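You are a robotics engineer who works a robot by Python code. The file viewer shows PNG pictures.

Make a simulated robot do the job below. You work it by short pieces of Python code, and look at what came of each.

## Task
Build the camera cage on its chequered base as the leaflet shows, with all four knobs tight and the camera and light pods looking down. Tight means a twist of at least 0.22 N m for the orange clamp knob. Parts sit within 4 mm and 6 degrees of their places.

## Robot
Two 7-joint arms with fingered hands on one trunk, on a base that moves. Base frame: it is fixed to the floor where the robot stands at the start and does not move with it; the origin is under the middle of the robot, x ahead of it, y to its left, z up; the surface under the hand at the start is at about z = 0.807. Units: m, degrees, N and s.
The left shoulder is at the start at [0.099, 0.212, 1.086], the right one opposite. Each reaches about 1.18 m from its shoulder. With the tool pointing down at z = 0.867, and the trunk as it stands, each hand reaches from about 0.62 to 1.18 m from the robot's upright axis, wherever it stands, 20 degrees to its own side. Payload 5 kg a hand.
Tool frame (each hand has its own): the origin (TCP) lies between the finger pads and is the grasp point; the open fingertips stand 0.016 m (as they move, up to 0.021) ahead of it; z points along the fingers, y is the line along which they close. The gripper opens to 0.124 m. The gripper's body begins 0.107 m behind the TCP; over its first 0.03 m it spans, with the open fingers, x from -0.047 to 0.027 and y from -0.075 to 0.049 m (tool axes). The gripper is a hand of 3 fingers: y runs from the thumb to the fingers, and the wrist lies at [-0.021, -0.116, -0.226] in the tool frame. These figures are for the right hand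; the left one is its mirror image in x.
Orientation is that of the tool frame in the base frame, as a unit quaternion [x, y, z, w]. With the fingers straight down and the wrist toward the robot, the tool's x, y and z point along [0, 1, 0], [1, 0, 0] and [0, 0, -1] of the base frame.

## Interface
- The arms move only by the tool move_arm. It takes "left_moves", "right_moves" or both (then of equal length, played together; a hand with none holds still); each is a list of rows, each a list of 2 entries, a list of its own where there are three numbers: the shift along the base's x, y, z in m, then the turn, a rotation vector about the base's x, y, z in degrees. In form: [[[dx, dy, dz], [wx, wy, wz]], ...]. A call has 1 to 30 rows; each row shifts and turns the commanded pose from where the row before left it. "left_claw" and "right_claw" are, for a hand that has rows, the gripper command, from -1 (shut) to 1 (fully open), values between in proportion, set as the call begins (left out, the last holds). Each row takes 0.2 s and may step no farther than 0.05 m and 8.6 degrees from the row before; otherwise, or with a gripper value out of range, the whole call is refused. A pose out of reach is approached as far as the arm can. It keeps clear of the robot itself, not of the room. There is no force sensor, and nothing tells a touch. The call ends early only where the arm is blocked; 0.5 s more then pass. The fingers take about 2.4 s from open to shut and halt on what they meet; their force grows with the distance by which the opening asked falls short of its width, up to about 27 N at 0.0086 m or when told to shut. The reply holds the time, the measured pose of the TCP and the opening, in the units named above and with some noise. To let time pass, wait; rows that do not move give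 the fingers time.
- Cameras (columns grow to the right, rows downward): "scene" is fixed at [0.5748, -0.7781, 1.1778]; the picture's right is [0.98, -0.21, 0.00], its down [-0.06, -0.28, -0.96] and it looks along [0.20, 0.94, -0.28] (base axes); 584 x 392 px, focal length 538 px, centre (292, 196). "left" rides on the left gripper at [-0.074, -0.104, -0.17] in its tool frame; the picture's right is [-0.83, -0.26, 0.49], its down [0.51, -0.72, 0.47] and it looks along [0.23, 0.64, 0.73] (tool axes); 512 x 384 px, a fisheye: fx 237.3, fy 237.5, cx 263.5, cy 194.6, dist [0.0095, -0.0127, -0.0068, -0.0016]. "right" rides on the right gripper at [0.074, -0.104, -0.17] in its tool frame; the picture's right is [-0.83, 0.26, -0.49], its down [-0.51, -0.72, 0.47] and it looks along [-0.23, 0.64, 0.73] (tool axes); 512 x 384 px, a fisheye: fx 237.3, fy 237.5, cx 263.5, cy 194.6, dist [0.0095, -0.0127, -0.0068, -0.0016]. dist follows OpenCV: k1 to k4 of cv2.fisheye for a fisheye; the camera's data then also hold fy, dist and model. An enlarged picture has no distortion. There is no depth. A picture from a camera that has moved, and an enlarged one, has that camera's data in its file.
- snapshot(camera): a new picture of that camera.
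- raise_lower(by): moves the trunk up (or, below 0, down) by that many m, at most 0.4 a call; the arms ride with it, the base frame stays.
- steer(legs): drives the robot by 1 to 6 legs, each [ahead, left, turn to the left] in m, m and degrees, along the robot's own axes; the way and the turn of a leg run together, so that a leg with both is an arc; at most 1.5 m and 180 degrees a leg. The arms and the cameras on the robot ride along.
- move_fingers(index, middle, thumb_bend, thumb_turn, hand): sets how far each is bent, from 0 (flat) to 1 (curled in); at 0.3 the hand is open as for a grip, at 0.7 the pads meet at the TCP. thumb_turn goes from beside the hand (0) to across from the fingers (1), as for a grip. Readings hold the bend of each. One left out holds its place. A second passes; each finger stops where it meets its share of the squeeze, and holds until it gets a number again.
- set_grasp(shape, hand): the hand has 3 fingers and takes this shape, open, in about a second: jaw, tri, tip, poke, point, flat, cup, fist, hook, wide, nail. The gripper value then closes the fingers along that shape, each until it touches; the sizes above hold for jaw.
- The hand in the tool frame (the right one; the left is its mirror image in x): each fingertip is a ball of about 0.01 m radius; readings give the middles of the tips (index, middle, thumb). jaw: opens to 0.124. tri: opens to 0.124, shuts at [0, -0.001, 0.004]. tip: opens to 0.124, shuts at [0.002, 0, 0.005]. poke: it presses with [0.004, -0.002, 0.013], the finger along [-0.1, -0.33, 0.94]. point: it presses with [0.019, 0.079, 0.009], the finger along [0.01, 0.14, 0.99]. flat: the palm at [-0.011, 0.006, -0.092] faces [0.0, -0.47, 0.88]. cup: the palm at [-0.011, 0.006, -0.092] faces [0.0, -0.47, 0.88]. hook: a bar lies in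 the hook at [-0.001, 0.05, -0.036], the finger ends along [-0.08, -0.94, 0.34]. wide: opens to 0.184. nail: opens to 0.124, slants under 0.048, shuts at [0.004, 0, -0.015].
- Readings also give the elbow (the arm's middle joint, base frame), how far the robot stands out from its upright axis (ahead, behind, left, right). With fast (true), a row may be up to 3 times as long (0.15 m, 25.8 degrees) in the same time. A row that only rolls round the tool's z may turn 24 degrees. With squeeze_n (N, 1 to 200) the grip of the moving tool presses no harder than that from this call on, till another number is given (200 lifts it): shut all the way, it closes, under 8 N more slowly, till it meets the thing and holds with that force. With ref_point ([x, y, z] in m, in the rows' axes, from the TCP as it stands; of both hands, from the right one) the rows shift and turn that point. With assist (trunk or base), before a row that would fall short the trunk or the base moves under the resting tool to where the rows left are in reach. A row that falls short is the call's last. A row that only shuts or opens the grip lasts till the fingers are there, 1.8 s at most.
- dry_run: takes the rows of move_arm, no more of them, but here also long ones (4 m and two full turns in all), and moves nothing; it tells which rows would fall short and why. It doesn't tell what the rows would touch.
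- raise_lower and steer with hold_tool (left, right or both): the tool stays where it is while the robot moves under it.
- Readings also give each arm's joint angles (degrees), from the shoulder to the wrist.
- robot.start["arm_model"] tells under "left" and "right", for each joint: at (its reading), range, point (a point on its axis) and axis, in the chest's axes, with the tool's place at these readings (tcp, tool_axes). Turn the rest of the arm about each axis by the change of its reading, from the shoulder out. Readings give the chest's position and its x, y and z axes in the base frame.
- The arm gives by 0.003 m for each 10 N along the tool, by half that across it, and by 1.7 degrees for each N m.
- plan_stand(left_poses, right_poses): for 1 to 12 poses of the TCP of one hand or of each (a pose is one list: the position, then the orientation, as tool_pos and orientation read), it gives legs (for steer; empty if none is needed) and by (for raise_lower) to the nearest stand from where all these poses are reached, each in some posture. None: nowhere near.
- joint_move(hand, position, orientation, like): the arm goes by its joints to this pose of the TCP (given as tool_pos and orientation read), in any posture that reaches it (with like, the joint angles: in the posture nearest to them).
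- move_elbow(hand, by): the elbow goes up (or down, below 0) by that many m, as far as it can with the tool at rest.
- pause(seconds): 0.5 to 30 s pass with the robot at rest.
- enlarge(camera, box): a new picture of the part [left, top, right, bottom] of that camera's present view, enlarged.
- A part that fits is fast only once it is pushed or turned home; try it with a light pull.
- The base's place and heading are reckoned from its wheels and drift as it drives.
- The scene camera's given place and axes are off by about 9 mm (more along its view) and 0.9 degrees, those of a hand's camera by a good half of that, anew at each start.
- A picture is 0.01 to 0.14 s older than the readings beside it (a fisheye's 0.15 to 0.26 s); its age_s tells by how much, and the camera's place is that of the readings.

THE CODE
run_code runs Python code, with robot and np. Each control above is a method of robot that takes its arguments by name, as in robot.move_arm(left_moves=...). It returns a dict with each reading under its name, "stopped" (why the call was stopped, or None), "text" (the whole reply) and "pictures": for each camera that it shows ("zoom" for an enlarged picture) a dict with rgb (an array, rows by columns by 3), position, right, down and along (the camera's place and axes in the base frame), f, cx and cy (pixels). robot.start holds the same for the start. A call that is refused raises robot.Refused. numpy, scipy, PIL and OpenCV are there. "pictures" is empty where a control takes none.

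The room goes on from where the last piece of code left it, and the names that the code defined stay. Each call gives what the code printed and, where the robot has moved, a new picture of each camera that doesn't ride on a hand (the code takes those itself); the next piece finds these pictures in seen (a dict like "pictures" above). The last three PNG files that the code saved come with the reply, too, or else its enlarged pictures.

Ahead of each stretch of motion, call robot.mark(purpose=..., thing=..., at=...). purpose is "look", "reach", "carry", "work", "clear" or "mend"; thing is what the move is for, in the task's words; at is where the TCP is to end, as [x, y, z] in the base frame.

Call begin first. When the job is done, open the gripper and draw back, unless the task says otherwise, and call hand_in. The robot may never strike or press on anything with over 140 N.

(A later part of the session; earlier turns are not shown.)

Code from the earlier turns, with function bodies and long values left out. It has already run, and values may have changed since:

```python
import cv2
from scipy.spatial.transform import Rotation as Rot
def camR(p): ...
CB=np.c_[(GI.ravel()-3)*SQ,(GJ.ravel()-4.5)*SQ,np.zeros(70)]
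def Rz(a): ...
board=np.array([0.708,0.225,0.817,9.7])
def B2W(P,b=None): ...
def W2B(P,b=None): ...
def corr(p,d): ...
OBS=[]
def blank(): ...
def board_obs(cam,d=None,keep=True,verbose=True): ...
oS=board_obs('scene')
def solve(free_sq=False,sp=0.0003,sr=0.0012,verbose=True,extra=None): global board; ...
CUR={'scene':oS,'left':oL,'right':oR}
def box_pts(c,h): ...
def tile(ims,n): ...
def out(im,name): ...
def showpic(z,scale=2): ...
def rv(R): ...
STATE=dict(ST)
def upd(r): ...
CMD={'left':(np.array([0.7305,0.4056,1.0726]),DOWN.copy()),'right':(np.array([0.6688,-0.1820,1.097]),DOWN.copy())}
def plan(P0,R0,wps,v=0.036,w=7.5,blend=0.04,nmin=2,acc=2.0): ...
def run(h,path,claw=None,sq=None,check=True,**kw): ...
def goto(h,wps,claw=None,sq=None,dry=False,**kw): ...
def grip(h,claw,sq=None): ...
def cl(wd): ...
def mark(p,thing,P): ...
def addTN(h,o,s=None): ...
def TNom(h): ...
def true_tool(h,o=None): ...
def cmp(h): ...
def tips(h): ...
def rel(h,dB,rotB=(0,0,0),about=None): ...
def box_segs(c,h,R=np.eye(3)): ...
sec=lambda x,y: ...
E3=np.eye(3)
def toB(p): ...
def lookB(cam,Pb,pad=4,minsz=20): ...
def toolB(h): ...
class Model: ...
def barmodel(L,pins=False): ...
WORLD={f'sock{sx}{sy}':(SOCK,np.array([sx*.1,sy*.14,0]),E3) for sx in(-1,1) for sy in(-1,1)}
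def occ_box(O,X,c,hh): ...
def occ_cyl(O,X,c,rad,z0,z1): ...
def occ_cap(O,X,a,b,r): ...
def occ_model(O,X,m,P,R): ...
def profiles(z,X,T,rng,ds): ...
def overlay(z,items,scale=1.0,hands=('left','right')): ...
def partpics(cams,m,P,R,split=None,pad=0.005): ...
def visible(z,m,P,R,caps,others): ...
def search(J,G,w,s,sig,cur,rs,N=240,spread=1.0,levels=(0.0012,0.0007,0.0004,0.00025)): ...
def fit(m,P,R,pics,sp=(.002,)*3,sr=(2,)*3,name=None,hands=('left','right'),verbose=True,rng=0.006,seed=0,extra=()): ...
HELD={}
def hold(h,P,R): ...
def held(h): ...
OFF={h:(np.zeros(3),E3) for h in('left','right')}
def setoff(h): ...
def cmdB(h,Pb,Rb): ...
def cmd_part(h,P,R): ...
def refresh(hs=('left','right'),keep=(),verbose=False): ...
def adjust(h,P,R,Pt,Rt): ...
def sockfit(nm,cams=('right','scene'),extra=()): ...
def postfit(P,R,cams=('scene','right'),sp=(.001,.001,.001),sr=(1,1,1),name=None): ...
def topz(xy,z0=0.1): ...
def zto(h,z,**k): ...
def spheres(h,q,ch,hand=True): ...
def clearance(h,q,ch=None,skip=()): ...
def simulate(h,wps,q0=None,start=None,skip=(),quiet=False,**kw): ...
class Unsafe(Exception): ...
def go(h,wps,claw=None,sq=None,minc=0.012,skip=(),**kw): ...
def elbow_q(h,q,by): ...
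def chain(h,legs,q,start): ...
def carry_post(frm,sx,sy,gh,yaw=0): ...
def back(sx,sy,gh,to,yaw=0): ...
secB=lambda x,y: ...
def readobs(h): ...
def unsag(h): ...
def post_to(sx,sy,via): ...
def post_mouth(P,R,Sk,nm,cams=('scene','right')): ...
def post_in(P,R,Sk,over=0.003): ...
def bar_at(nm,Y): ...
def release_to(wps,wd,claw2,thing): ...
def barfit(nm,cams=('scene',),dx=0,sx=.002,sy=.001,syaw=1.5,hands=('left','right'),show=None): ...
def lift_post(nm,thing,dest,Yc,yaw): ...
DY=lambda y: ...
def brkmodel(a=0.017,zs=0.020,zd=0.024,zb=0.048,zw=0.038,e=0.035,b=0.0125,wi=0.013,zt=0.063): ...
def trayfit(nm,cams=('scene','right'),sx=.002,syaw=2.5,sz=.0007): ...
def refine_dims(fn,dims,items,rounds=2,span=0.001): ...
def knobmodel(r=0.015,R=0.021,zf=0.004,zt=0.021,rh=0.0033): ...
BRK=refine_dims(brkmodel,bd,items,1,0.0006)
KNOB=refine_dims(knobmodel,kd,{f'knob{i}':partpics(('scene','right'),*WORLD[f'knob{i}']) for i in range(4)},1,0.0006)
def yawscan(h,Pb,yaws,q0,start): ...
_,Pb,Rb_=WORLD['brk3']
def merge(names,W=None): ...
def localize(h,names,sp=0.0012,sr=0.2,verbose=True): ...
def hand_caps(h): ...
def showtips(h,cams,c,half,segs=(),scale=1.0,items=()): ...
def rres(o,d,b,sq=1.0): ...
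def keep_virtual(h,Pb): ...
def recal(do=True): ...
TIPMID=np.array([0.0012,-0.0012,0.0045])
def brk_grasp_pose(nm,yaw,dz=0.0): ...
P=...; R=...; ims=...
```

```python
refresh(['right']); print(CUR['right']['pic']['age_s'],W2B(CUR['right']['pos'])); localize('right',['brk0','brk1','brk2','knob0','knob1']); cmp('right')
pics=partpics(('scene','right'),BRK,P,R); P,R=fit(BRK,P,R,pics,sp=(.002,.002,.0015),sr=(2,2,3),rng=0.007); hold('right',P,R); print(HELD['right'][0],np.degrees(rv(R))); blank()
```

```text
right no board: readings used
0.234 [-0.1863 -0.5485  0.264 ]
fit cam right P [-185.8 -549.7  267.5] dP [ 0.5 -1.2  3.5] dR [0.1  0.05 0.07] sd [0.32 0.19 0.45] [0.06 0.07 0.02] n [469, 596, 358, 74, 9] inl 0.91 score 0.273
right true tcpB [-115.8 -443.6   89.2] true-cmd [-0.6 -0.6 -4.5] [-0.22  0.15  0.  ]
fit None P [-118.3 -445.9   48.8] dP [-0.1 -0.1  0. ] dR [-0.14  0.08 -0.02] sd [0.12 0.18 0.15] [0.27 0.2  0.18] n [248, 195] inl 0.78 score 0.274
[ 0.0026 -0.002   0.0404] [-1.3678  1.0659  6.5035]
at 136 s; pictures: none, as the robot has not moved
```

```python
_refresh=refresh; LASTT=[0]
def refresh(hs=('left','right'),keep=(),verbose=False):
    if STATE['t']!=LASTT[0]: upd(robot.pause(seconds=0.5)); LASTT[0]=STATE['t']
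    _refresh(hs,keep,verbose)
    for h in hs: setoff(h)
OBS.pop(); # the last kept view may be stale too; retake such views at rest
HELD['right']=(HELD['right'][0]+[0,0,0.0033],HELD['right'][1]); OFF['right']=(np.array([-0.001,0,-0.0007]),E3)
CORN={'FL':(0.1,0.14,-90),'FR':(0.1,-0.14,180),'NL':(-0.1,0.14,0),'NR':(-0.1,-0.14,90)}
def brk_hover(k,via):
    x,y,a=CORN[k]; go('right',via+[cmd_part('right',np.array([x,y,0.235]),Rz(a)),cmd_part('right',np.array([x,y,0.208]),Rz(a))])
    refresh(keep=('right',),verbose=True); return held('right')
def pfit(m,P,R,cams,sp=(.0015,)*3,sr=(1.5,)*3,Rref=E3,split=None,**kw):
    pics=partpics(cams,m,P,R,split); P,R=fit(m,P,R,pics,sp=sp,sr=sr,**kw); print('  rot err',np.round(np.degrees(rv(R@Rref.T)),2)); return P,R,pics
def posttop(k,cams,extra=()):
    m,P0,R0=WORLD['post'+k]; c=P0+[0,0,0.075]; pics=[z for z in (lookB(cam,box_pts(c,[.018,.018,.032])) for cam in cams) if z is not None]
    P,R=fit(m,P0,R0,pics,sp=(.001,.001,.0005),sr=(.05,.05,.5),name='post'+k,rng=0.004,extra=extra); return P+R@[0,-0.1,0],pics
P,R=brk_hover('FL',[cmdB('right',[-0.06,-0.38,0.27],DY(80)),cmdB('right',[0.0,-0.14,0.31],DY(45))])
P,R,pics=pfit(BRK,P,R,('scene','right','left'),Rref=Rz(-90)); T,p2=posttop('FL',('scene','right','left'),[(BRK,P,R)]); print('err',(P-T)*1000)
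out(tile([overlay(z,[(BRK,P,R),WORLD['postFL']],0.9) for z in pics],3),'a.png')
```

```text
sim 23 rows q [101 -14 -79  60  40 -83  67] err 0.0000 margin 9 elbow [-0.25 -0.24  0.43] [('brk2', (0.112, 'hand')), ('postFL', (0.118, 'hand')), ('brk1', (0.135, 'hand'))]
right t 141.4 tcpB [ 99.6 138.6 253.9] read-cmd [-2.4  0.6  1.5] [ 0.03 -0.08 -0.13] w 0.0195 elbowB [-0.25 -0.25  0.47] q [107 -14 -87  60  49 -79  72]
left board n 26 rms mrad 0.037 d-CAL mm [-0.08  0.68  1.77] deg [ 0.051  0.012 -0.035]
right board n 44 rms mrad 0.133 d-CAL mm [-1.96 -0.08 -0.18] deg [-0.087 -0.093  0.144]
fit None P [100.3 140.7 209. ] dP [ 1.4  0.4 -0.4] dR [ 0.13 -0.75 -1.56] sd [0.08 0.09 0.06] [0.12 0.13 0.12] n [299, 197, 244] inl 0.84 score 0.324
  rot err [ 0.03 -0.9  -1.83]
fit postFL P [100.  139.9  99.7] dP [-0.  -0.1 -0.3] dR [-0.02  0.01 -0.22] sd [0.07 0.07 0.08] [0.04 0.04 0.26] n [141, 175, 150] inl 0.82 score 0.290
err [0.3076 0.8689 9.2801]
at 142 s; pictures: scene, a.png
```

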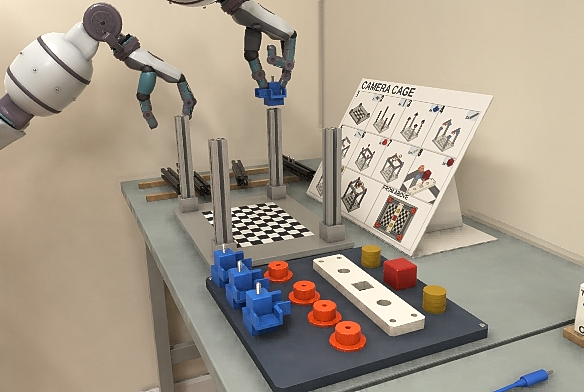

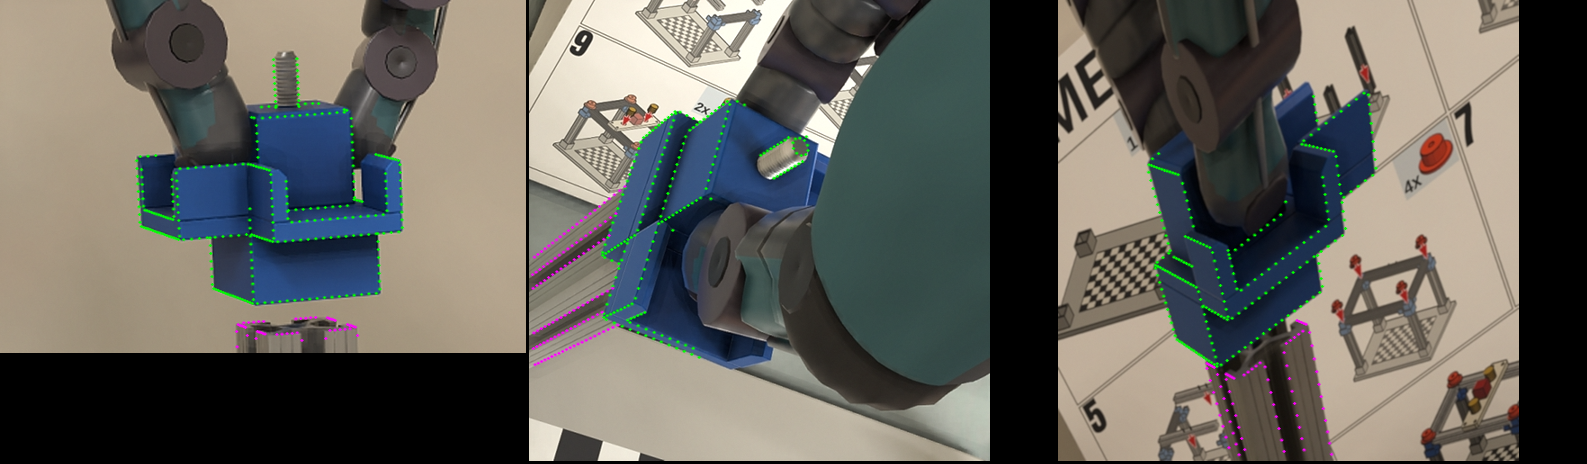

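```python
def brk_on(k,P,R,T,cams=('scene','right','left'),over=0.004):
    a=CORN[k][2]; tg=T+[0,0,0.002]
    goto('right',[adjust('right',P,R,tg,Rz(a))],v=0.005,w=1.5); refresh()
    P,R,pics=pfit(BRK,tg,Rz(a),cams,sp=(.001,)*3,sr=(1,)*3,Rref=Rz(a)); T,_=posttop(k,cams,[(BRK,P,R)]); e=P-T; print('err',np.round(e*1000,1))
    if np.abs(e[:2]).max()>0.002: return P,R,T,pics,False
    A=adjust('right',P,R,T+[0,0,e[2]-0.0005],Rz(a)); E=(A[0]+[0,0,-(e[2]-0.0005)-0.018-over],A[1])
    run('right',plan(*CMD['right'],[A],v=0.003,nmin=2)+plan(*A,[E],v=0.006,acc=3)); refresh()
    P,R,pics=pfit(BRK,T-[0,0,0.017],Rz(a),cams,sp=(.001,.001,.003),sr=(1,)*3,Rref=Rz(a),rng=0.008); print('rel post top',np.round((P-T)*1000,1),STATE['right_fingertips'])
    return P,R,T,pics,True
P,R,T,pics,ok=brk_on('FL',P,R,T)
out(tile([overlay(z,[(BRK,P,R)],0.9) for z in pics],3),'a.png')
```

```text
right t 142.9 tcpB [101.9 137.1 245.3] read-cmd [-0.5 -0.1  0.1] [-0.36 -0.27 -0.17] w 0.0195 elbowB [-0.25 -0.25  0.47] q [107 -13 -87  60  50 -78  69]
fit None P [100.7 140.2 201.9] dP [0.7 0.3 0.1] dR [-0.09 -0.04 -0.09] sd [0.08 0.09 0.06] [0.12 0.13 0.12] n [298, 196, 243] inl 0.81 score 0.319
  rot err [-0.09 -0.04 -0.09]
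fit postFL P [100.  139.8  99.8] dP [-0.  -0.2 -0.2] dR [-0.01  0.01 -0.2 ] sd [0.08 0.08 0.1 ] [0.04 0.04 0.26] n [126, 169, 132] inl 0.79 score 0.284
err [0.7 0.3 2.1]
right t 145.4 tcpB [100.9 137.9 225.5] read-cmd [-0.8  1.1  4.4] [ 0.13 -0.29 -0.03] w 0.0195 elbowB [-0.25 -0.25  0.45] q [105 -13 -88  60  49 -77  70]
fit None P [ 99.8 140.1 182. ] dP [-0.2  0.3 -0.7] dR [-0.19  0.11  0.23] sd [0.09 0.09 0.06] [0.12 0.14 0.12] n [297, 197, 236] inl 0.82 score 0.317
  rot err [-0.19  0.11  0.23]
rel post top [ -0.2   0.3 -17.7] [[0.0037, 0.0178, 0.0054], [-0.0122, -0.0029, -0.0711], [0.0016, -0.0197, 0.0047]]
at 146 s; pictures: scene, a.png
```

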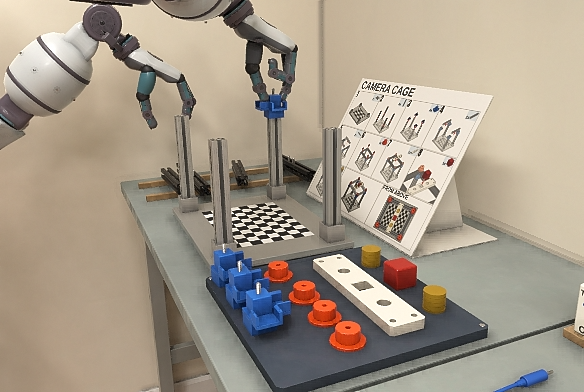

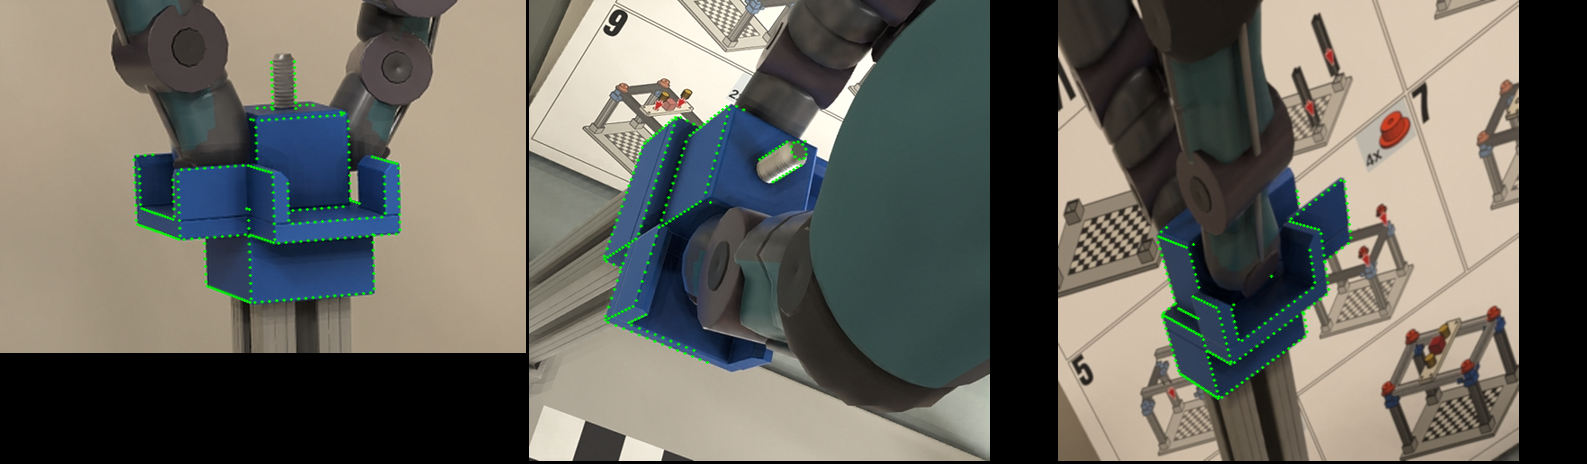

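```python
def scenez(m,P,R,name=None):
    pics=partpics(['scene'],m,P,R); P2,R2=fit(m,P,R,pics,sp=(.0005,.00002,.002),sr=(.05,.5,.5),name=name,verbose=False); return round(P2[2]*1000,2)
mark('work','first corner bracket',CMD['right'][0])
z0=scenez(BRK,P,R)
goto('right',[rel('right',[0,0,-0.003])],v=0.003); z1=scenez(BRK,P,R)
goto('right',[rel('right',[0,0,0.0092])],v=0.004); upd(robot.pause(seconds=0.5)); z2=scenez(BRK,P,R); print(z0,z1,z2,STATE['right_fingertips']); blank()
```

```text
right t 146.8 tcpB [101.  137.6 225.2] read-cmd [-0.7  0.9  7.1] [ 0.22 -0.22  0.06] w 0.0193 elbowB [-0.25 -0.25  0.45] q [105 -13 -88  60  48 -77  70]
right t 147.9 tcpB [101.  138.  227.4] read-cmd [-0.7  1.3  0.1] [-0.06  0.14 -0.03] w 0.0193 elbowB [-0.25 -0.25  0.46] q [105 -13 -88  60  50 -77  70]
182.22 182.17 183.54 [[0.0037, 0.0178, 0.0054], [-0.0122, -0.0029, -0.0711], [0.0016, -0.0197, 0.0039]]
at 148 s; pictures: scene
```

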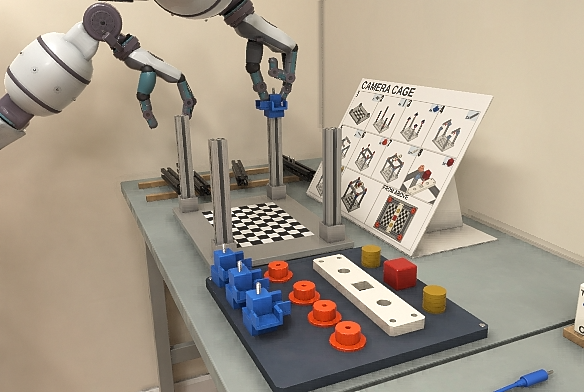

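```python
goto('right',[rel('right',[0,0,-0.0045])],v=0.004)
def let_go(h,wd,up=0.002,n=3): run(h,[rel(h,[0,0,up])]*n,claw=cl(wd))
mark('clear','first corner bracket',B2W([0.1,0.14,0.29])); let_go('right',0.038)
WORLD['brkFL']=(BRK,np.array([0.1,0.14,0.182]),Rz(-90))
_,Pb,Rb_=WORLD['brk2']
w=[rel('right',[0,0,0.06]),cmdB('right',[0.0,-0.12,0.32],DY(60)),cmdB('right',[-0.09,-0.35,0.26],DY(135)),brk_grasp_pose('brk2',180,0.09),brk_grasp_pose('brk2',180,0.033)]
q,W,em=simulate('right',w)
chain('right',[[brk_grasp_pose('brk2',180)],[brk_grasp_pose('brk2',180,0.05),cmdB('right',[-0.06,-0.35,0.25],DY(120)),cmdB('right',[0.09,-0.17,0.3],DY(20)),cmdB('right',[0.1,-0.14,0.226],DY(-4))]],q,w[-1])
mark('reach','second corner bracket',B2W(Pb+[0,0,0.042])); go('right',w)
refresh(['right']); localize('right',['brk0','brk1','brk2','knob0','knob1','knob2']); cmp('right')
out(tile(showtips('right',('scene','right'),Pb+[0,0,0.055],[.035,.04,.03],scale=1.0),2),'a.png')
```

```text
right t 149.1 tcpB [100.9 135.9 227.4] read-cmd [-0.8 -0.8  4.6] [-0.08 -0.02 -0.03] w 0.0194 elbowB [-0.25 -0.25  0.46] q [105 -13 -88  60  49 -77  70]
right t 150.2 tcpB [102.4 136.9 225.6] read-cmd [0.7 0.1 0.8] [-0.06  0.14 -0.03] w 0.0349 elbowB [-0.25 -0.25  0.45] q [105 -13 -88  60  49 -77  70]
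 sim 29 rows q [  93   32  -87   80  102 -109 -136] err 0.0000 margin 4 elbow [-0.36 -0.6   0.37] [('brkFL', (0.061, 'hand')), ('brk2', (0.075, 'hand')), ('brk1', (0.081, 'hand'))]
 sim 3 rows q [  91   31  -87   78   99 -108 -138] err 0.0000 margin 6 elbow [-0.36 -0.59  0.35] [('brk2', (0.042, 'hand')), ('brk1', (0.051, 'hand')), ('brk0', (0.1, 'hand'))]
 sim 28 rows q [101  18 -82  85  48 -76  63] err 0.0000 margin 5 elbow [-0.29 -0.5   0.42] [('brk2', (0.055, 'hand')), ('brk1', (0.063, 'hand')), ('postFR', (0.086, 'hand'))]
 sim 29 rows q [  93   32  -87   80  102 -109 -136] err 0.0000 margin 4 elbow [-0.36 -0.6   0.37] [('brkFL', (0.061, 'hand')), ('brk2', (0.075, 'hand')), ('brk1', (0.081, 'hand'))]
right t 156.5 tcpB [-119.5 -371.5   69.7] read-cmd [-2.   0.2 -0.2] [ 0.01  0.17 -0.24] w 0.039 elbowB [-0.35 -0.6   0.41] q [ 100   32  -98   80  108 -103 -138]
fit cam right P [ -17.  -447.6  240. ] dP [ 0.4 -0.1  0.1] dR [0.03 0.03 0.03] sd [0.28 0.2  0.21] [0.05 0.06 0.02] n [420, 365, 303, 191, 174, 185] inl 0.80 score 0.260
right true tcpB [-118.9 -370.7   68.9] true-cmd [-1.4  1.1 -1. ] [-0.04  0.08 -0.17]
tips [[-148.2, -370.4, 64.1], [-113.0, -359.4, 125.2], [-89.2, -373.2, 64.8]]
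at 157 s; pictures: scene, a.png
```

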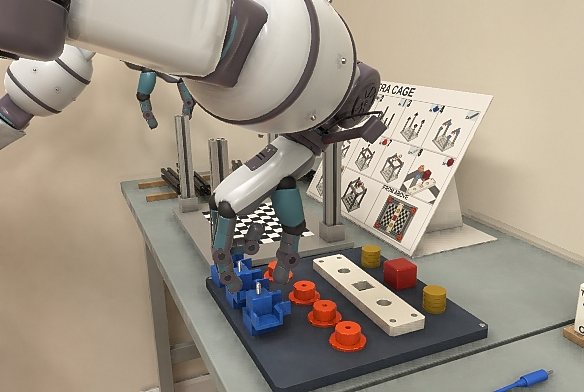

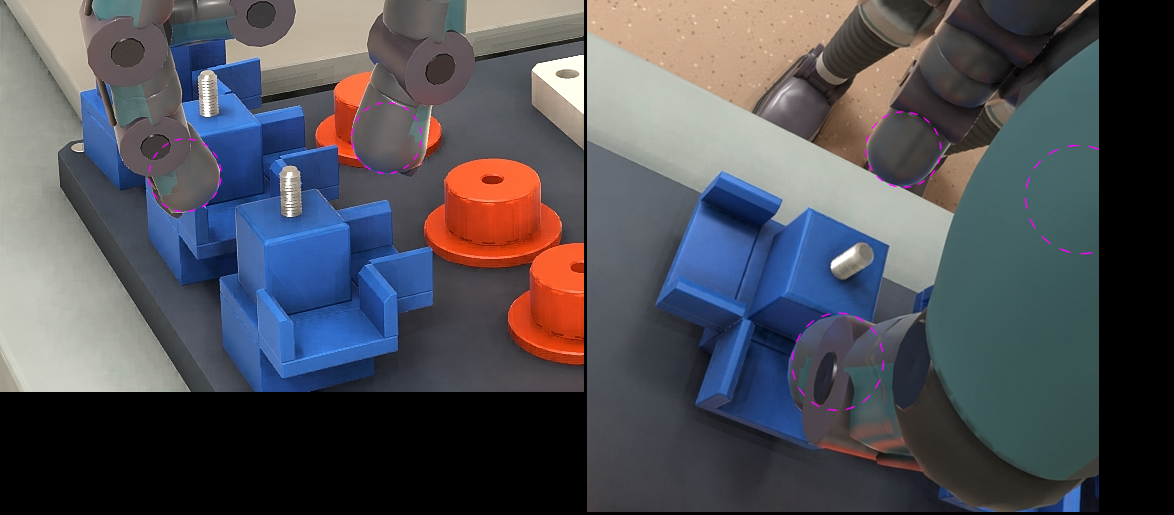

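```python
def setoff(h):
    P,R=true_tool(h); d=P-CMD[h][0]
    if np.abs(d).max()<0.0032: OFF[h]=(d,R@CMD[h][1].T)
def brk_take(nm,yaw,thing,k):
    go('right',[brk_grasp_pose(nm,yaw)],claw=cl(0.033),v=0.009,w=2.5,skip=(nm,))
    dz=(STATE['right_tool_pos']-CMD['right'][0])[2]-OFF['right'][0][2]; assert abs(dz)<0.0025,dz
    grip('right',-1); print(STATE['right_fingertips']); assert 0.015<STATE['right_grip_width']<0.028
    _,P,R=WORLD.pop(nm); Pt=W2B(CMD['right'][0]+OFF['right'][0]); Rt=Rz(board[3]).T@OFF['right'][1]@CMD['right'][1]
    HELD['right']=((P-Pt)@Rt,Rt.T@R); mark('carry',thing,B2W([CORN[k][0],CORN[k][1],0.225]))
def brk_check(k,P,R,cams=('scene','right','left')):
    P,R,pics=pfit(BRK,P,R,cams,sp=(.002,)*3,sr=(2,2,2.5),Rref=Rz(CORN[k][2]),rng=0.007); T,p2=posttop(k,cams,[(BRK,P,R)]); print('err',np.round((P-T)*1000,1))
    out(tile([overlay(z,[(BRK,P,R),WORLD['post'+k]],0.8) for z in pics],3),'a.png'); return P,R,T
brk_take('brk2',180,'second corner bracket','FR')
P,R=brk_hover('FR',[rel('right',[0,0,0.08]),cmdB('right',[-0.06,-0.35,0.25],DY(120)),cmdB('right',[0.07,-0.2,0.3],DY(30))])
P,R,T=brk_check('FR',P,R)
```

```text
sim 5 rows q [  98   31  -98   79  106 -102 -139] err 0.0000 margin 12 elbow [-0.35 -0.6   0.4 ] [('brk1', (0.056, 'hand')), ('brk0', (0.103, 'hand')), ('tray', (0.11, 'hand'))]
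right t 158.4 tcpB [-118.1 -371.5   43.3] read-cmd [-0.3 -0.   0.3] [-0.26  0.35 -0.19] w 0.0313 elbowB [-0.35 -0.6   0.4 ] q [  98   31  -98   79  107 -102 -139]
right t 159.7 tcpB [-118.2 -371.5   43.6] read-cmd [-0.4 -0.   0.6] [-0.26  0.35 -0.19] w 0.0176 elbowB [-0.35 -0.6   0.4 ] q [  98   31  -98   79  107 -102 -139]
[[0.018, 0.0149, 0.0049], [-0.0128, -0.0046, -0.065], [-0.0075, -0.0153, 0.0021]]
 sim 29 rows q [ 122   16 -108   85   66  -60   73] err 0.0000 margin 10 elbow [-0.29 -0.49  0.58] [('brk1', (0.069, 'hand')), ('brk0', (0.112, 'hand')), ('postFR', (0.117, 'hand'))]
right t 166.0 tcpB [ 102.2 -141.5  252.1] read-cmd [-0.4  0.8  0.6] [ 0.28  0.04 -0.08] w 0.0163 elbowB [-0.29 -0.48  0.61] q [ 126   15 -115   85   70  -56   76]
left board n 32 rms mrad 0.066 d-CAL mm [0.04 1.38 0.33] deg [-0.056  0.1   -0.063]
right board n 56 rms mrad 0.098 d-CAL mm [-1.56 -0.41  0.51] deg [ 0.19  -0.112  0.131]
fit None P [ 101.6 -133.3  208.6] dP [ 0.1  5.7 -0.4] dR [ 4.33  2.35 -1.42] sd [0.1  0.14 0.07] [0.2  0.15 0.16] n [250, 246] inl 0.85 score 0.285
  rot err [ 4.48  2.39 -1.39]
fit postFR P [ 100.1 -139.5   99.7] dP [ 0.1  0.5 -0.3] dR [ 0.01 -0.01 -0.17] sd [0.07 0.09 0.07] [0.04 0.04 0.3 ] n [140, 161, 192] inl 0.75 score 0.265
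err [1.5 6.3 8.9]
at 166 s; pictures: scene, a.png
```

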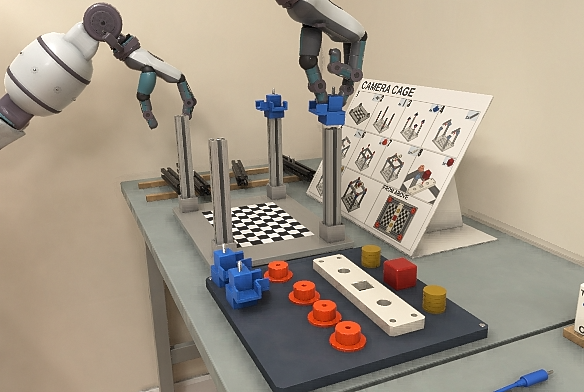

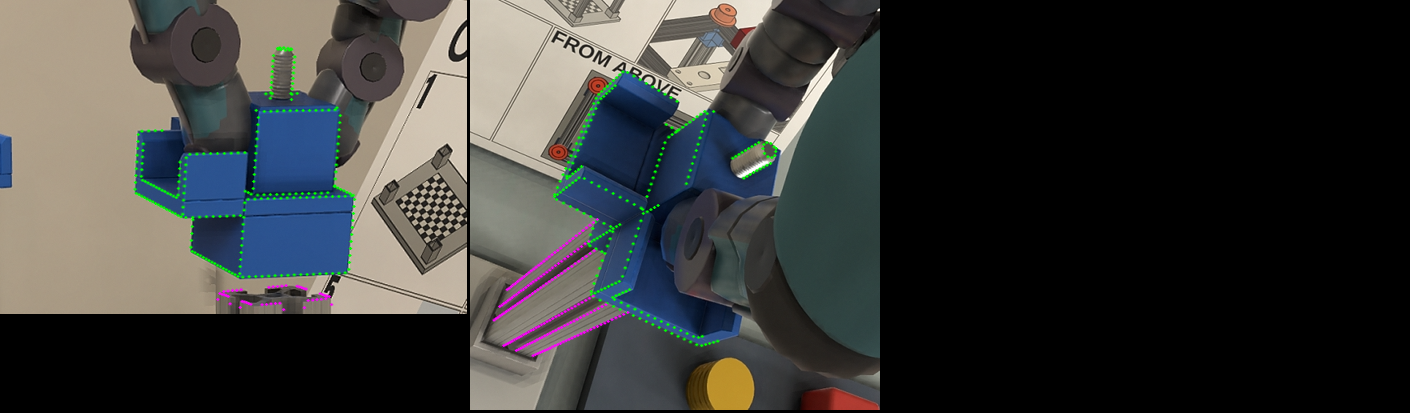

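```python
print(STATE['right_fingertips'])
P,R,T,pics,ok=brk_on('FR',P,R,T,cams=('scene','right')); print(ok,STATE['right_fingertips'])
out(tile([overlay(z,[(BRK,P,R)],0.9) for z in pics],3),'a.png')
```

```text
[[0.0048, 0.0152, 0.0056], [-0.0125, -0.0017, -0.0713], [0.0045, -0.0165, 0.0029]]
right t 167.8 tcpB [  98.8 -144.1  245. ] read-cmd [-0.6  1.2 -0.1] [ 0.08  0.04 -0.08] w 0.0163 elbowB [-0.29 -0.47  0.62] q [ 127   14 -117   87   66  -57   77]
fit None P [  99.  -139.9  202.5] dP [-1.1 -0.4  0.7] dR [0.02 0.02 0.11] sd [0.09 0.13 0.07] [0.19 0.15 0.16] n [242, 246] inl 0.83 score 0.301
  rot err [0.02 0.02 0.11]
fit postFR P [ 100.  -139.7   99.8] dP [ 0.   0.3 -0.2] dR [-0.01  0.01 -0.37] sd [0.08 0.1  0.11] [0.05 0.05 0.36] n [125, 153] inl 0.77 score 0.275
err [-1.  -0.2  2.7]
right t 170.4 tcpB [  99.1 -144.7  225.2] read-cmd [-1.3  0.3  4.8] [0.19 0.13 0.1 ] w 0.0174 elbowB [-0.28 -0.47  0.6 ] q [ 126   13 -118   87   64  -56   78]
fit None P [  99.4 -139.9  182.3] dP [-0.6 -0.2 -0.5] dR [-0.13 -0.18  1.49] sd [0.09 0.14 0.07] [0.19 0.15 0.16] n [250, 241] inl 0.84 score 0.300
  rot err [-0.13 -0.18  1.49]
rel post top [ -0.6  -0.2 -17.5] [[0.0059, 0.0157, 0.0045], [-0.0125, -0.0017, -0.0713], [0.0039, -0.0186, 0.0025]]
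True [[0.0059, 0.0157, 0.0045], [-0.0125, -0.0017, -0.0713], [0.0039, -0.0186, 0.0025]]
at 171 s; pictures: scene, a.png
```

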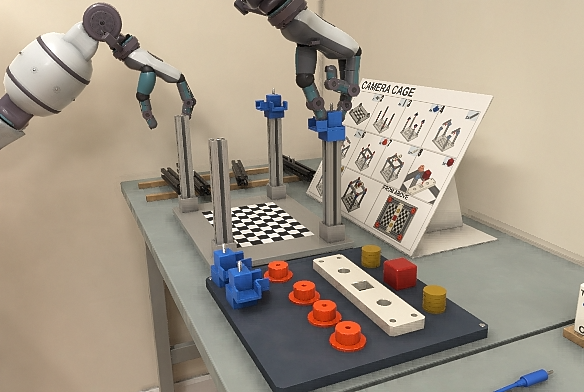

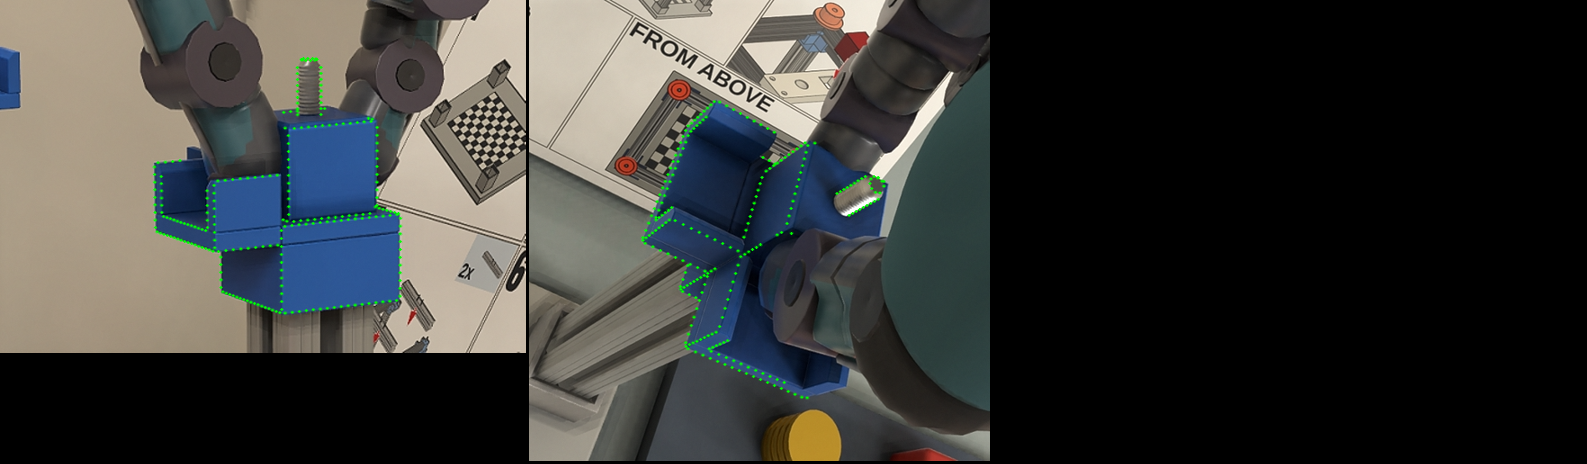

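```python
mark('clear','second corner bracket',B2W([0.1,-0.14,0.29])); let_go('right',0.038)
WORLD['brkFR']=(BRK,np.array([0.1,-0.14,0.182]),Rz(180))
_,Pb,Rb_=WORLD['brk1']; mark('reach','third corner bracket',B2W(Pb+[0,0,0.042]))
go('right',[rel('right',[0,0,0.05]),cmdB('right',[-0.06,-0.29,0.26],DY(0)),brk_grasp_pose('brk1',0,0.09),brk_grasp_pose('brk1',0,0.033)])
refresh(); localize('right',['brk0','brk1','knob0','knob1','knob2']); cmp('right')
for k in('FL','FR'): pfit(*WORLD['brk'+k],('scene','left'),Rref=WORLD['brk'+k][2],name='brk'+k,sp=(.0007,)*3,sr=(.5,.5,1.5))
ims=showtips('right',('scene','right'),Pb+[0,0,0.055],[.035,.04,.03],scale=0.8); out(tile(ims,2),'b.png')
def brk_take(nm,yaw,thing,k,sq=14):
    go('right',[brk_grasp_pose(nm,yaw)],claw=cl(0.033),v=0.009,w=2.5,skip=(nm,))
    dz=(STATE['right_tool_pos']-CMD['right'][0])[2]-OFF['right'][0][2]; assert abs(dz)<0.0025,dz
    grip('right',-1,sq=sq); print(STATE['right_fingertips']); assert 0.015<STATE['right_grip_width']<0.028
    _,P,R=WORLD.pop(nm); Pt=W2B(CMD['right'][0]+OFF['right'][0]); Rt=Rz(board[3]).T@OFF['right'][1]@CMD['right'][1]
    HELD['right']=((P-Pt)@Rt,Rt.T@R); mark('carry',thing,B2W([CORN[k][0],CORN[k][1],0.225]))
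brk_take('brk1',0,'third corner bracket','NL')
P,R=brk_hover('NL',[rel('right',[0,0,0.1]),cmdB('right',[-0.11,-0.25,0.29],DY(0)),cmdB('right',[-0.1,0.05,0.31],DY(0))])
P,R,T=brk_check('NL',P,R); print(STATE['right_fingertips'])
```

```text
right t 172.0 tcpB [  99.6 -145.3  222.8] read-cmd [-0.8 -0.3  0.4] [ 0.17 -0.03  0.11] w 0.0341 elbowB [-0.28 -0.47  0.6 ] q [ 125   13 -118   87   64  -56   78]
 sim 15 rows q [ 116   41 -124  120   35  -58   95] err 0.0000 margin 22 elbow [-0.4  -0.67  0.51] [('brkFR', (0.059, 'hand')), ('brk1', (0.079, 'hand')), ('brk0', (0.087, 'hand'))]
right t 176.1 tcpB [-118.6 -301.9   75.7] read-cmd [-0.8 -1.6  0.9] [0.11 0.04 0.31] w 0.0409 elbowB [-0.4  -0.66  0.53] q [ 118   40 -126  120   35  -56   96]
right no board: readings used
fit cam right P [-219.5 -223.4  246.7] dP [ 0.1 -0.9  1. ] dR [ 0.12  0.03 -0.03] sd [0.22 0.26 0.23] [0.06 0.06 0.03] n [490, 297, 178, 72] inl 0.92 score 0.294
right true tcpB [-118.4 -300.9   74.9] true-cmd [-0.6 -0.7  0.1] [-0.02  0.02  0.15]
fit brkFL P [100.3 139.7 182.2] dP [ 0.3 -0.3  0.2] dR [-0.01  0.16 -0.05] sd [0.1  0.11 0.06] [0.14 0.14 0.16] n [332, 318] inl 0.71 score 0.303
  rot err [-0.01  0.16 -0.05]
fit brkFR P [ 100.  -139.9  182.4] dP [-0.   0.1  0.4] dR [ 0.04 -0.18  1.06] sd [0.31 0.6  0.14] [0.25 0.19 0.31] n [300] inl 0.67 score 0.289
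  rot err [ 0.04 -0.18  1.06]
tips [[-88.5, -300.7, 69.8], [-123.7, -312.5, 131.8], [-149.5, -298.5, 71.4]]
 sim 6 rows q [ 115   39 -126  118   32  -56   99] err 0.0000 margin 21 elbow [-0.39 -0.66  0.5 ] [('brk0', (0.056, 'hand')), ('knob1', (0.095, 'hand')), ('knob0', (0.097, 'hand'))]
right t 178.8 tcpB [-118.7 -300.2   40.7] read-cmd [-0.9 -1.9 -1.1] [-0.29 -0.2  -0.01] w 0.0326 elbowB [-0.4  -0.66  0.49] q [ 112   41 -123  118   32  -58   96]
right t 180.1 tcpB [-118.7 -300.1   40.9] read-cmd [-0.8 -1.9 -0.9] [-0.29 -0.2  -0.01] w 0.0231 elbowB [-0.4  -0.66  0.49] q [ 112   41 -123  118   32  -58   96]
[[0.0022, 0.02, 0.0052], [-0.0123, -0.0065, -0.0633], [0.0002, -0.0199, 0.0033]]
 sim 21 rows q [ 130   -9 -109   96   69  -73  105] err 0.0000 margin 14 elbow [-0.27 -0.29  0.63] [('other arm', (0.045, '')), ('brk0', (0.069, 'hand')), ('postNR', (0.104, 'hand'))]
right t 185.0 tcpB [-96.7 139.8 250.3] read-cmd [ 1.5  0.4 -0.1] [-0.04 -0.14  0.08] w 0.0212 elbowB [-0.25 -0.31  0.53] q [116  -6 -96  96  57 -87  98]
left board n 27 rms mrad 0.136 d-CAL mm [1.06 0.19 0.96] deg [-0.105  0.078  0.041]
right board: only 5
right no board: readings used
fit None P [-96.9 141.  208.3] dP [1.3 0.  0.6] dR [ 0.87  1.51 -1.38] sd [0.1  0.1  0.07] [0.15 0.16 0.14] n [275, 173, 211] inl 0.67 score 0.260
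  rot err [ 0.88  1.47 -1.4 ]
fit postNL P [-99.7 139.7  99.8] dP [ 0.3 -0.3 -0.2] dR [-0.01  0.   -0.68] sd [0.07 0.09 0.1 ] [0.04 0.04 0.24] n [141, 217, 179] inl 0.74 score 0.260
err [2.8 1.3 8.5]
[[0.0021, 0.0215, 0.0047], [-0.0121, -0.0028, -0.0708], [0.0003, -0.0189, 0.0029]]
at 185 s; pictures: scene, b.png, a.png
```

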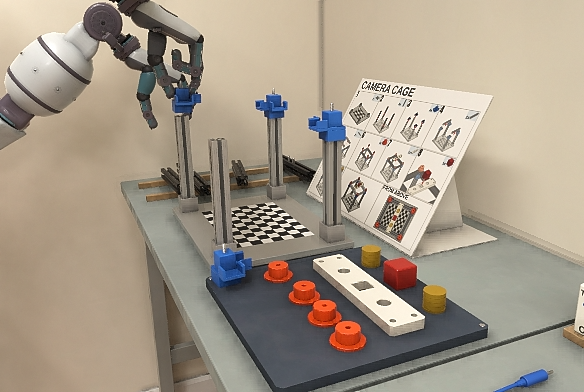

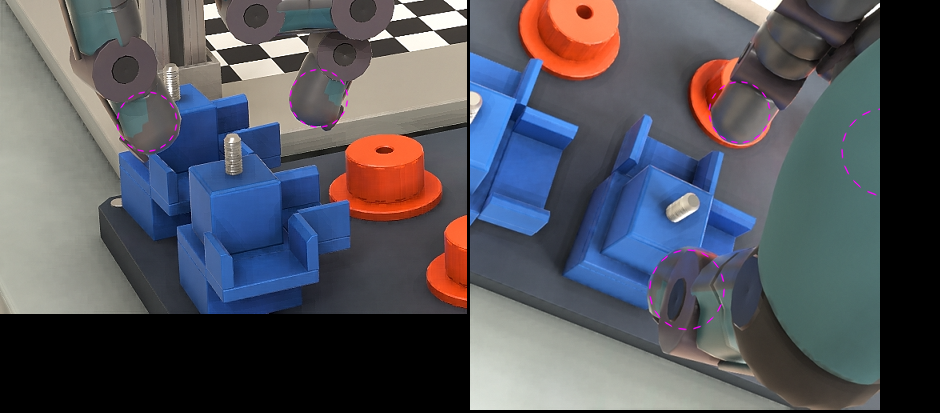

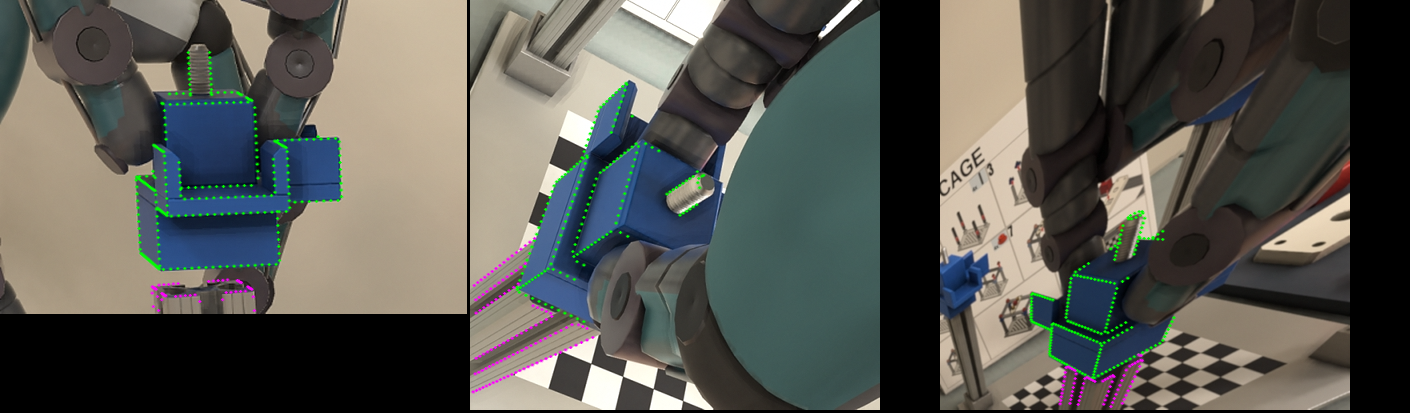

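```python
q,W,em=simulate('right',[rel('right',[-0.003,0,-0.031])])
if W[0][1][0]>0.012:
    P,R,T,pics,ok=brk_on('NL',P,R,T,cams=('scene','left')); print(ok,STATE['right_fingertips'])
    out(tile([overlay(z,[(BRK,P,R)],0.8) for z in pics],3),'a.png')
```

```text
sim 3 rows q [113  -6 -98  96  55 -86  99] err 0.0000 margin 17 elbow [-0.24 -0.31  0.51] [('other arm', (0.017, '')), ('postNL', (0.085, 'hand')), ('brkFL', (0.132, 'hand'))]
right t 186.5 tcpB [-101.2  137.7  242.7] read-cmd [ 0.9 -1.  -1.2] [ 0.34 -0.08  0.06] w 0.0206 elbowB [-0.25 -0.32  0.49] q [111  -5 -94  97  52 -90  96]
right no board: readings used
fit None P [-100.9  139.9  201.5] dP [-1.2  0.2 -0.3] dR [ 0.52 -0.32  0.86] sd [0.11 0.18 0.08] [0.19 0.16 0.17] n [275, 218] inl 0.74 score 0.262
  rot err [ 0.52 -0.32  0.86]
fit postNL P [-99.8 139.8  99.8] dP [ 0.2 -0.2 -0.2] dR [ 0.  -0.  -0.3] sd [0.08 0.13 0.15] [0.05 0.05 0.31] n [119, 147] inl 0.77 score 0.283
err [-1.1  0.1  1.8]
right t 188.8 tcpB [-100.6  140.2  224.4] read-cmd [0.1 1.3 4.3] [-0.   -0.24  0.01] w 0.0214 elbowB [-0.24 -0.31  0.46] q [107  -6 -93  96  48 -93  94]
right no board: readings used
fit None P [-99.9 140.  182.3] dP [-0.1  0.2 -0.5] dR [-0.11 -0.09 -0.03] sd [0.11 0.18 0.08] [0.2  0.17 0.18] n [279, 213] inl 0.70 score 0.270
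  rot err [-0.11 -0.09 -0.03]
rel post top [ -0.1   0.2 -17.5] [[0.0021, 0.0215, 0.0047], [-0.0121, -0.0028, -0.0708], [0.0003, -0.0189, 0.0029]]
True [[0.0021, 0.0215, 0.0047], [-0.0121, -0.0028, -0.0708], [0.0003, -0.0189, 0.0029]]
at 189 s; pictures: scene, a.png
```

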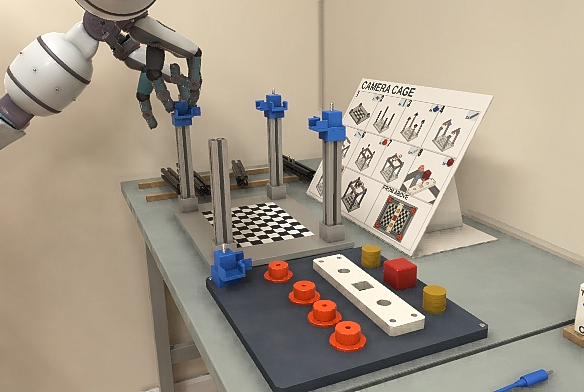

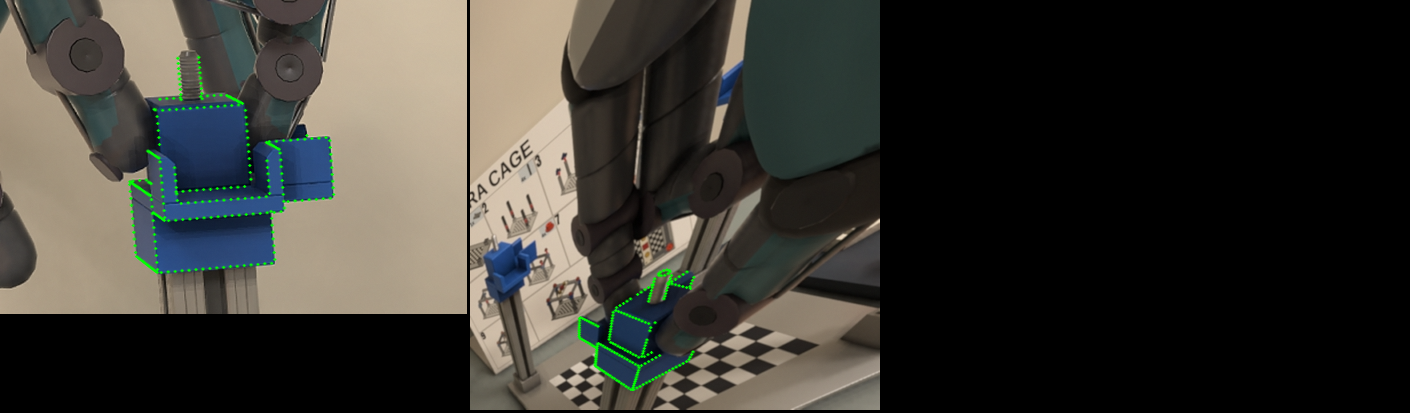

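```python
mark('clear','third corner bracket',B2W([-0.1,0.14,0.29])); let_go('right',0.038)
WORLD['brkNL']=(BRK,np.array([-0.1,0.14,0.182]),Rz(0))
_,Pb,Rb_=WORLD['brk0']; mark('reach','fourth corner bracket',B2W(Pb+[0,0,0.042]))
go('right',[rel('right',[0,0,0.06]),cmdB('right',[-0.115,-0.225,0.29],DY(2)),brk_grasp_pose('brk0',0,0.09),brk_grasp_pose('brk0',0,0.033)])
refresh(['right']); localize('right',['brk0','knob0','knob1','postNR','sock-1-1']); cmp('right')
brk_take('brk0',0,'fourth corner bracket','NR')
P,R=brk_hover('NR',[rel('right',[0,0,0.11]),cmdB('right',[-0.12,-0.225,0.27],DY(40))])
P,R,T=brk_check('NR',P,R,('scene','right')); print(STATE['right_fingertips'])
```

```text
right t 190.3 tcpB [-99.6 138.5 223.5] read-cmd [ 1.2 -0.4  1.4] [-0.07 -0.15  0.01] w 0.0316 elbowB [-0.24 -0.31  0.46] q [107  -6 -93  96  48 -93  94]
 sim 20 rows q [ 92  40 -94 119  33 -72  77] err 0.0000 margin 17 elbow [-0.41 -0.65  0.37] [('other arm', (0.027, '')), ('postNR', (0.042, 'hand')), ('brkNL', (0.058, 'hand'))]
right t 194.9 tcpB [-120.5 -226.7   75.2] read-cmd [ 0.2 -0.8 -0.2] [-0.13 -0.04  0.14] w 0.0372 elbowB [-0.4  -0.65  0.38] q [ 94  40 -97 119  34 -71  78]
fit cam right P [-227.9 -156.9  244. ] dP [-0.2 -0.5 -0.3] dR [ 0.02 -0.05  0.13] sd [0.29 0.17 0.16] [0.03 0.07 0.06] n [291, 129, 173, 185, 116] inl 0.81 score 0.302
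right true tcpB [-121.3 -225.6   75. ] true-cmd [-0.6  0.3 -0.4] [-0.2  -0.03  0.04]
 sim 6 rows q [ 91  40 -98 117  31 -69  79] err 0.0000 margin 25 elbow [-0.41 -0.65  0.36] [('postNR', (0.042, 'hand')), ('knob0', (0.093, 'hand')), ('sock-1-1', (0.098, 'hand'))]
right t 196.8 tcpB [-120.1 -226.    43.6] read-cmd [-0.4  0.8  1.4] [-0.05 -0.21  0.18] w 0.0341 elbowB [-0.41 -0.65  0.36] q [ 91  40 -97 117  30 -69  79]
right t 198.1 tcpB [-120.2 -225.7   43.7] read-cmd [-0.6  1.   1.5] [-0.05 -0.21  0.18] w 0.0207 elbowB [-0.41 -0.65  0.36] q [ 91  40 -97 118  30 -69  79]
[[0.0027, 0.0196, 0.0051], [-0.0128, -0.0053, -0.0625], [-0.0009, -0.0197, 0.0034]]
 sim 17 rows q [106  33 -86 101 106 -60 -33] err 0.0000 margin 21 elbow [-0.35 -0.61  0.46] [('postNR', (0.044, 'hand')), ('knob0', (0.107, 'hand')), ('sock-1-1', (0.11, 'hand'))]
right t 202.0 tcpB [ -98.6 -138.6  251.4] read-cmd [-0.5  0.6  0.5] [0.15 0.04 0.07] w 0.0211 elbowB [-0.35 -0.61  0.46] q [105  33 -85 101 105 -61 -33]
left board n 21 rms mrad 0.106 d-CAL mm [1.33 0.81 0.4 ] deg [-0.172  0.181  0.051]
right board n 8 rms mrad 0.009 d-CAL mm [-0.2  -0.39  0.14] deg [-0.009 -0.06   0.08 ]
right no board: readings used
fit None P [-100.8 -133.9  206.9] dP [-0.7  5.5 -1.6] dR [-1.35  1.32 -0.44] sd [0.11 0.27 0.09] [0.25 0.17 0.23] n [225, 181] inl 0.66 score 0.235
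  rot err [-1.2   1.39 -0.48]
fit postNR P [-100.1 -142.5  100.2] dP [-0.1 -2.5  0.2] dR [-0.01 -0.02 -0.53] sd [0.11 0.13 0.11] [0.04 0.04 0.29] n [139, 219] inl 0.74 score 0.250
err [-0.7  8.6  6.7]
[[0.0027, 0.0196, 0.0051], [-0.0127, -0.0032, -0.0715], [-0.0002, -0.0197, 0.0023]]
at 203 s; pictures: scene, a.png
```

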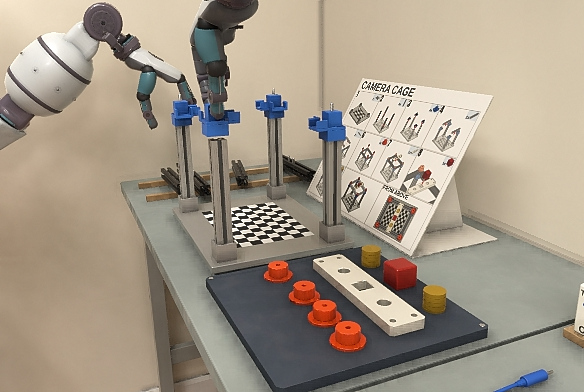

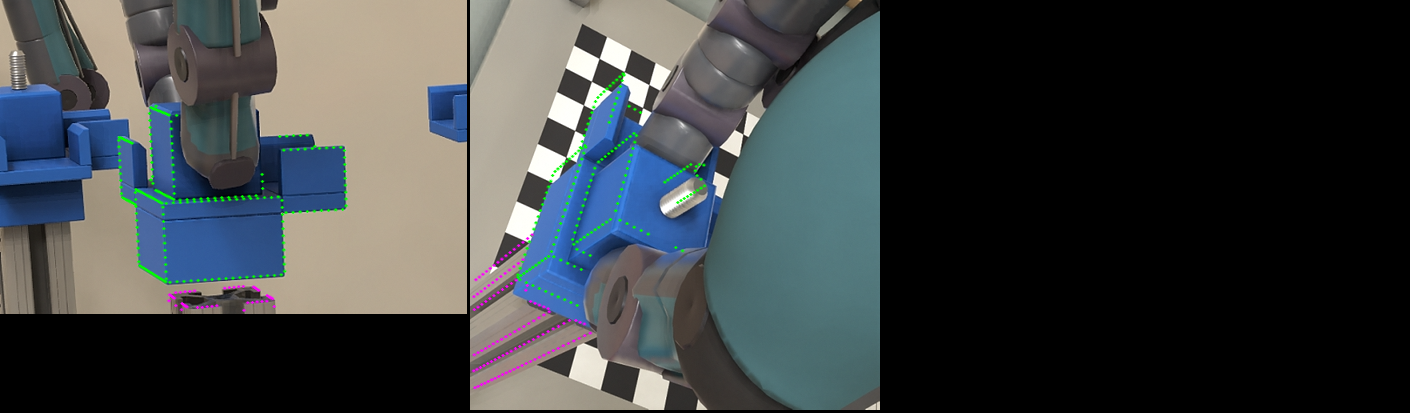

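```python
def keyed(z,col):
    a=cv2.GaussianBlur(z['rgb'].astype(np.float32),(0,0),0.7); r,g,b=a[...,0],a[...,1],a[...,2]; s=a.sum(2)+30
    k={'blue':((b-r)/s-0.05)/0.15,'orange':((r-g)/s-0.12)/0.16,'red':((r-g)/s-0.1)/0.14,'gold':((g-b)/s-0.09)/0.1}[col]; k=np.clip(k,0,1)[...,None]
    bg={'blue':[150,120,100],'orange':[60,120,140],'red':[60,120,140],'gold':[60,80,160]}[col]
    z=dict(z); z['img']=(k*np.log(a+25)+(1-k)*np.log(np.array(bg,np.float32)+25)).astype(np.float32); return z
KEY={}
def pfit(m,P,R,cams,sp=(.0015,)*3,sr=(1.5,)*3,Rref=E3,split=None,**kw):
    pics=partpics(cams,m,P,R,split)
    if id(m) in KEY: pics=[keyed(z,KEY[id(m)]) for z in pics]
    P,R=fit(m,P,R,pics,sp=sp,sr=sr,**kw); print('  rot err',np.round(np.degrees(rv(R@Rref.T)),2)); return P,R,pics
KEY[id(BRK)]='blue'; KEY[id(KNOB)]='orange'
localize('right',['postNR','sock-1-1','postNL','brkNL','sock-11'],sp=0.0015); cmp('right')
P,R=held('right'); P,R,T=brk_check('NR',P,R,('scene','right'))
```

```text
fit cam right P [-178.7 -238.5  421.8] dP [ 0.8 -1.1  1. ] dR [-0.09  0.02  0.02] sd [0.18 0.2  0.23] [0.04 0.02 0.02] n [167, 162, 137, 364, 217, 359, 178] inl 0.82 score 0.284
right true tcpB [ -99.6 -137.   250.2] true-cmd [-1.4  2.1 -0.7] [ 0.04  0.02 -0.01]
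fit None P [-101.7 -137.3  207.4] dP [-0.8  0.7 -0.2] dR [-1.49  1.13 -0.78] sd [0.09 0.14 0.08] [0.22 0.17 0.18] n [228, 177] inl 0.82 score 0.360
  rot err [-1.25  1.18 -0.83]
fit postNR P [ -99.7 -139.8   99.8] dP [ 0.3  0.2 -0.2] dR [ 0.01  0.01 -0.26] sd [0.1  0.13 0.11] [0.04 0.04 0.29] n [140, 215] inl 0.78 score 0.311
err [-2.   2.5  7.7]
at 203 s; pictures: a.png
```

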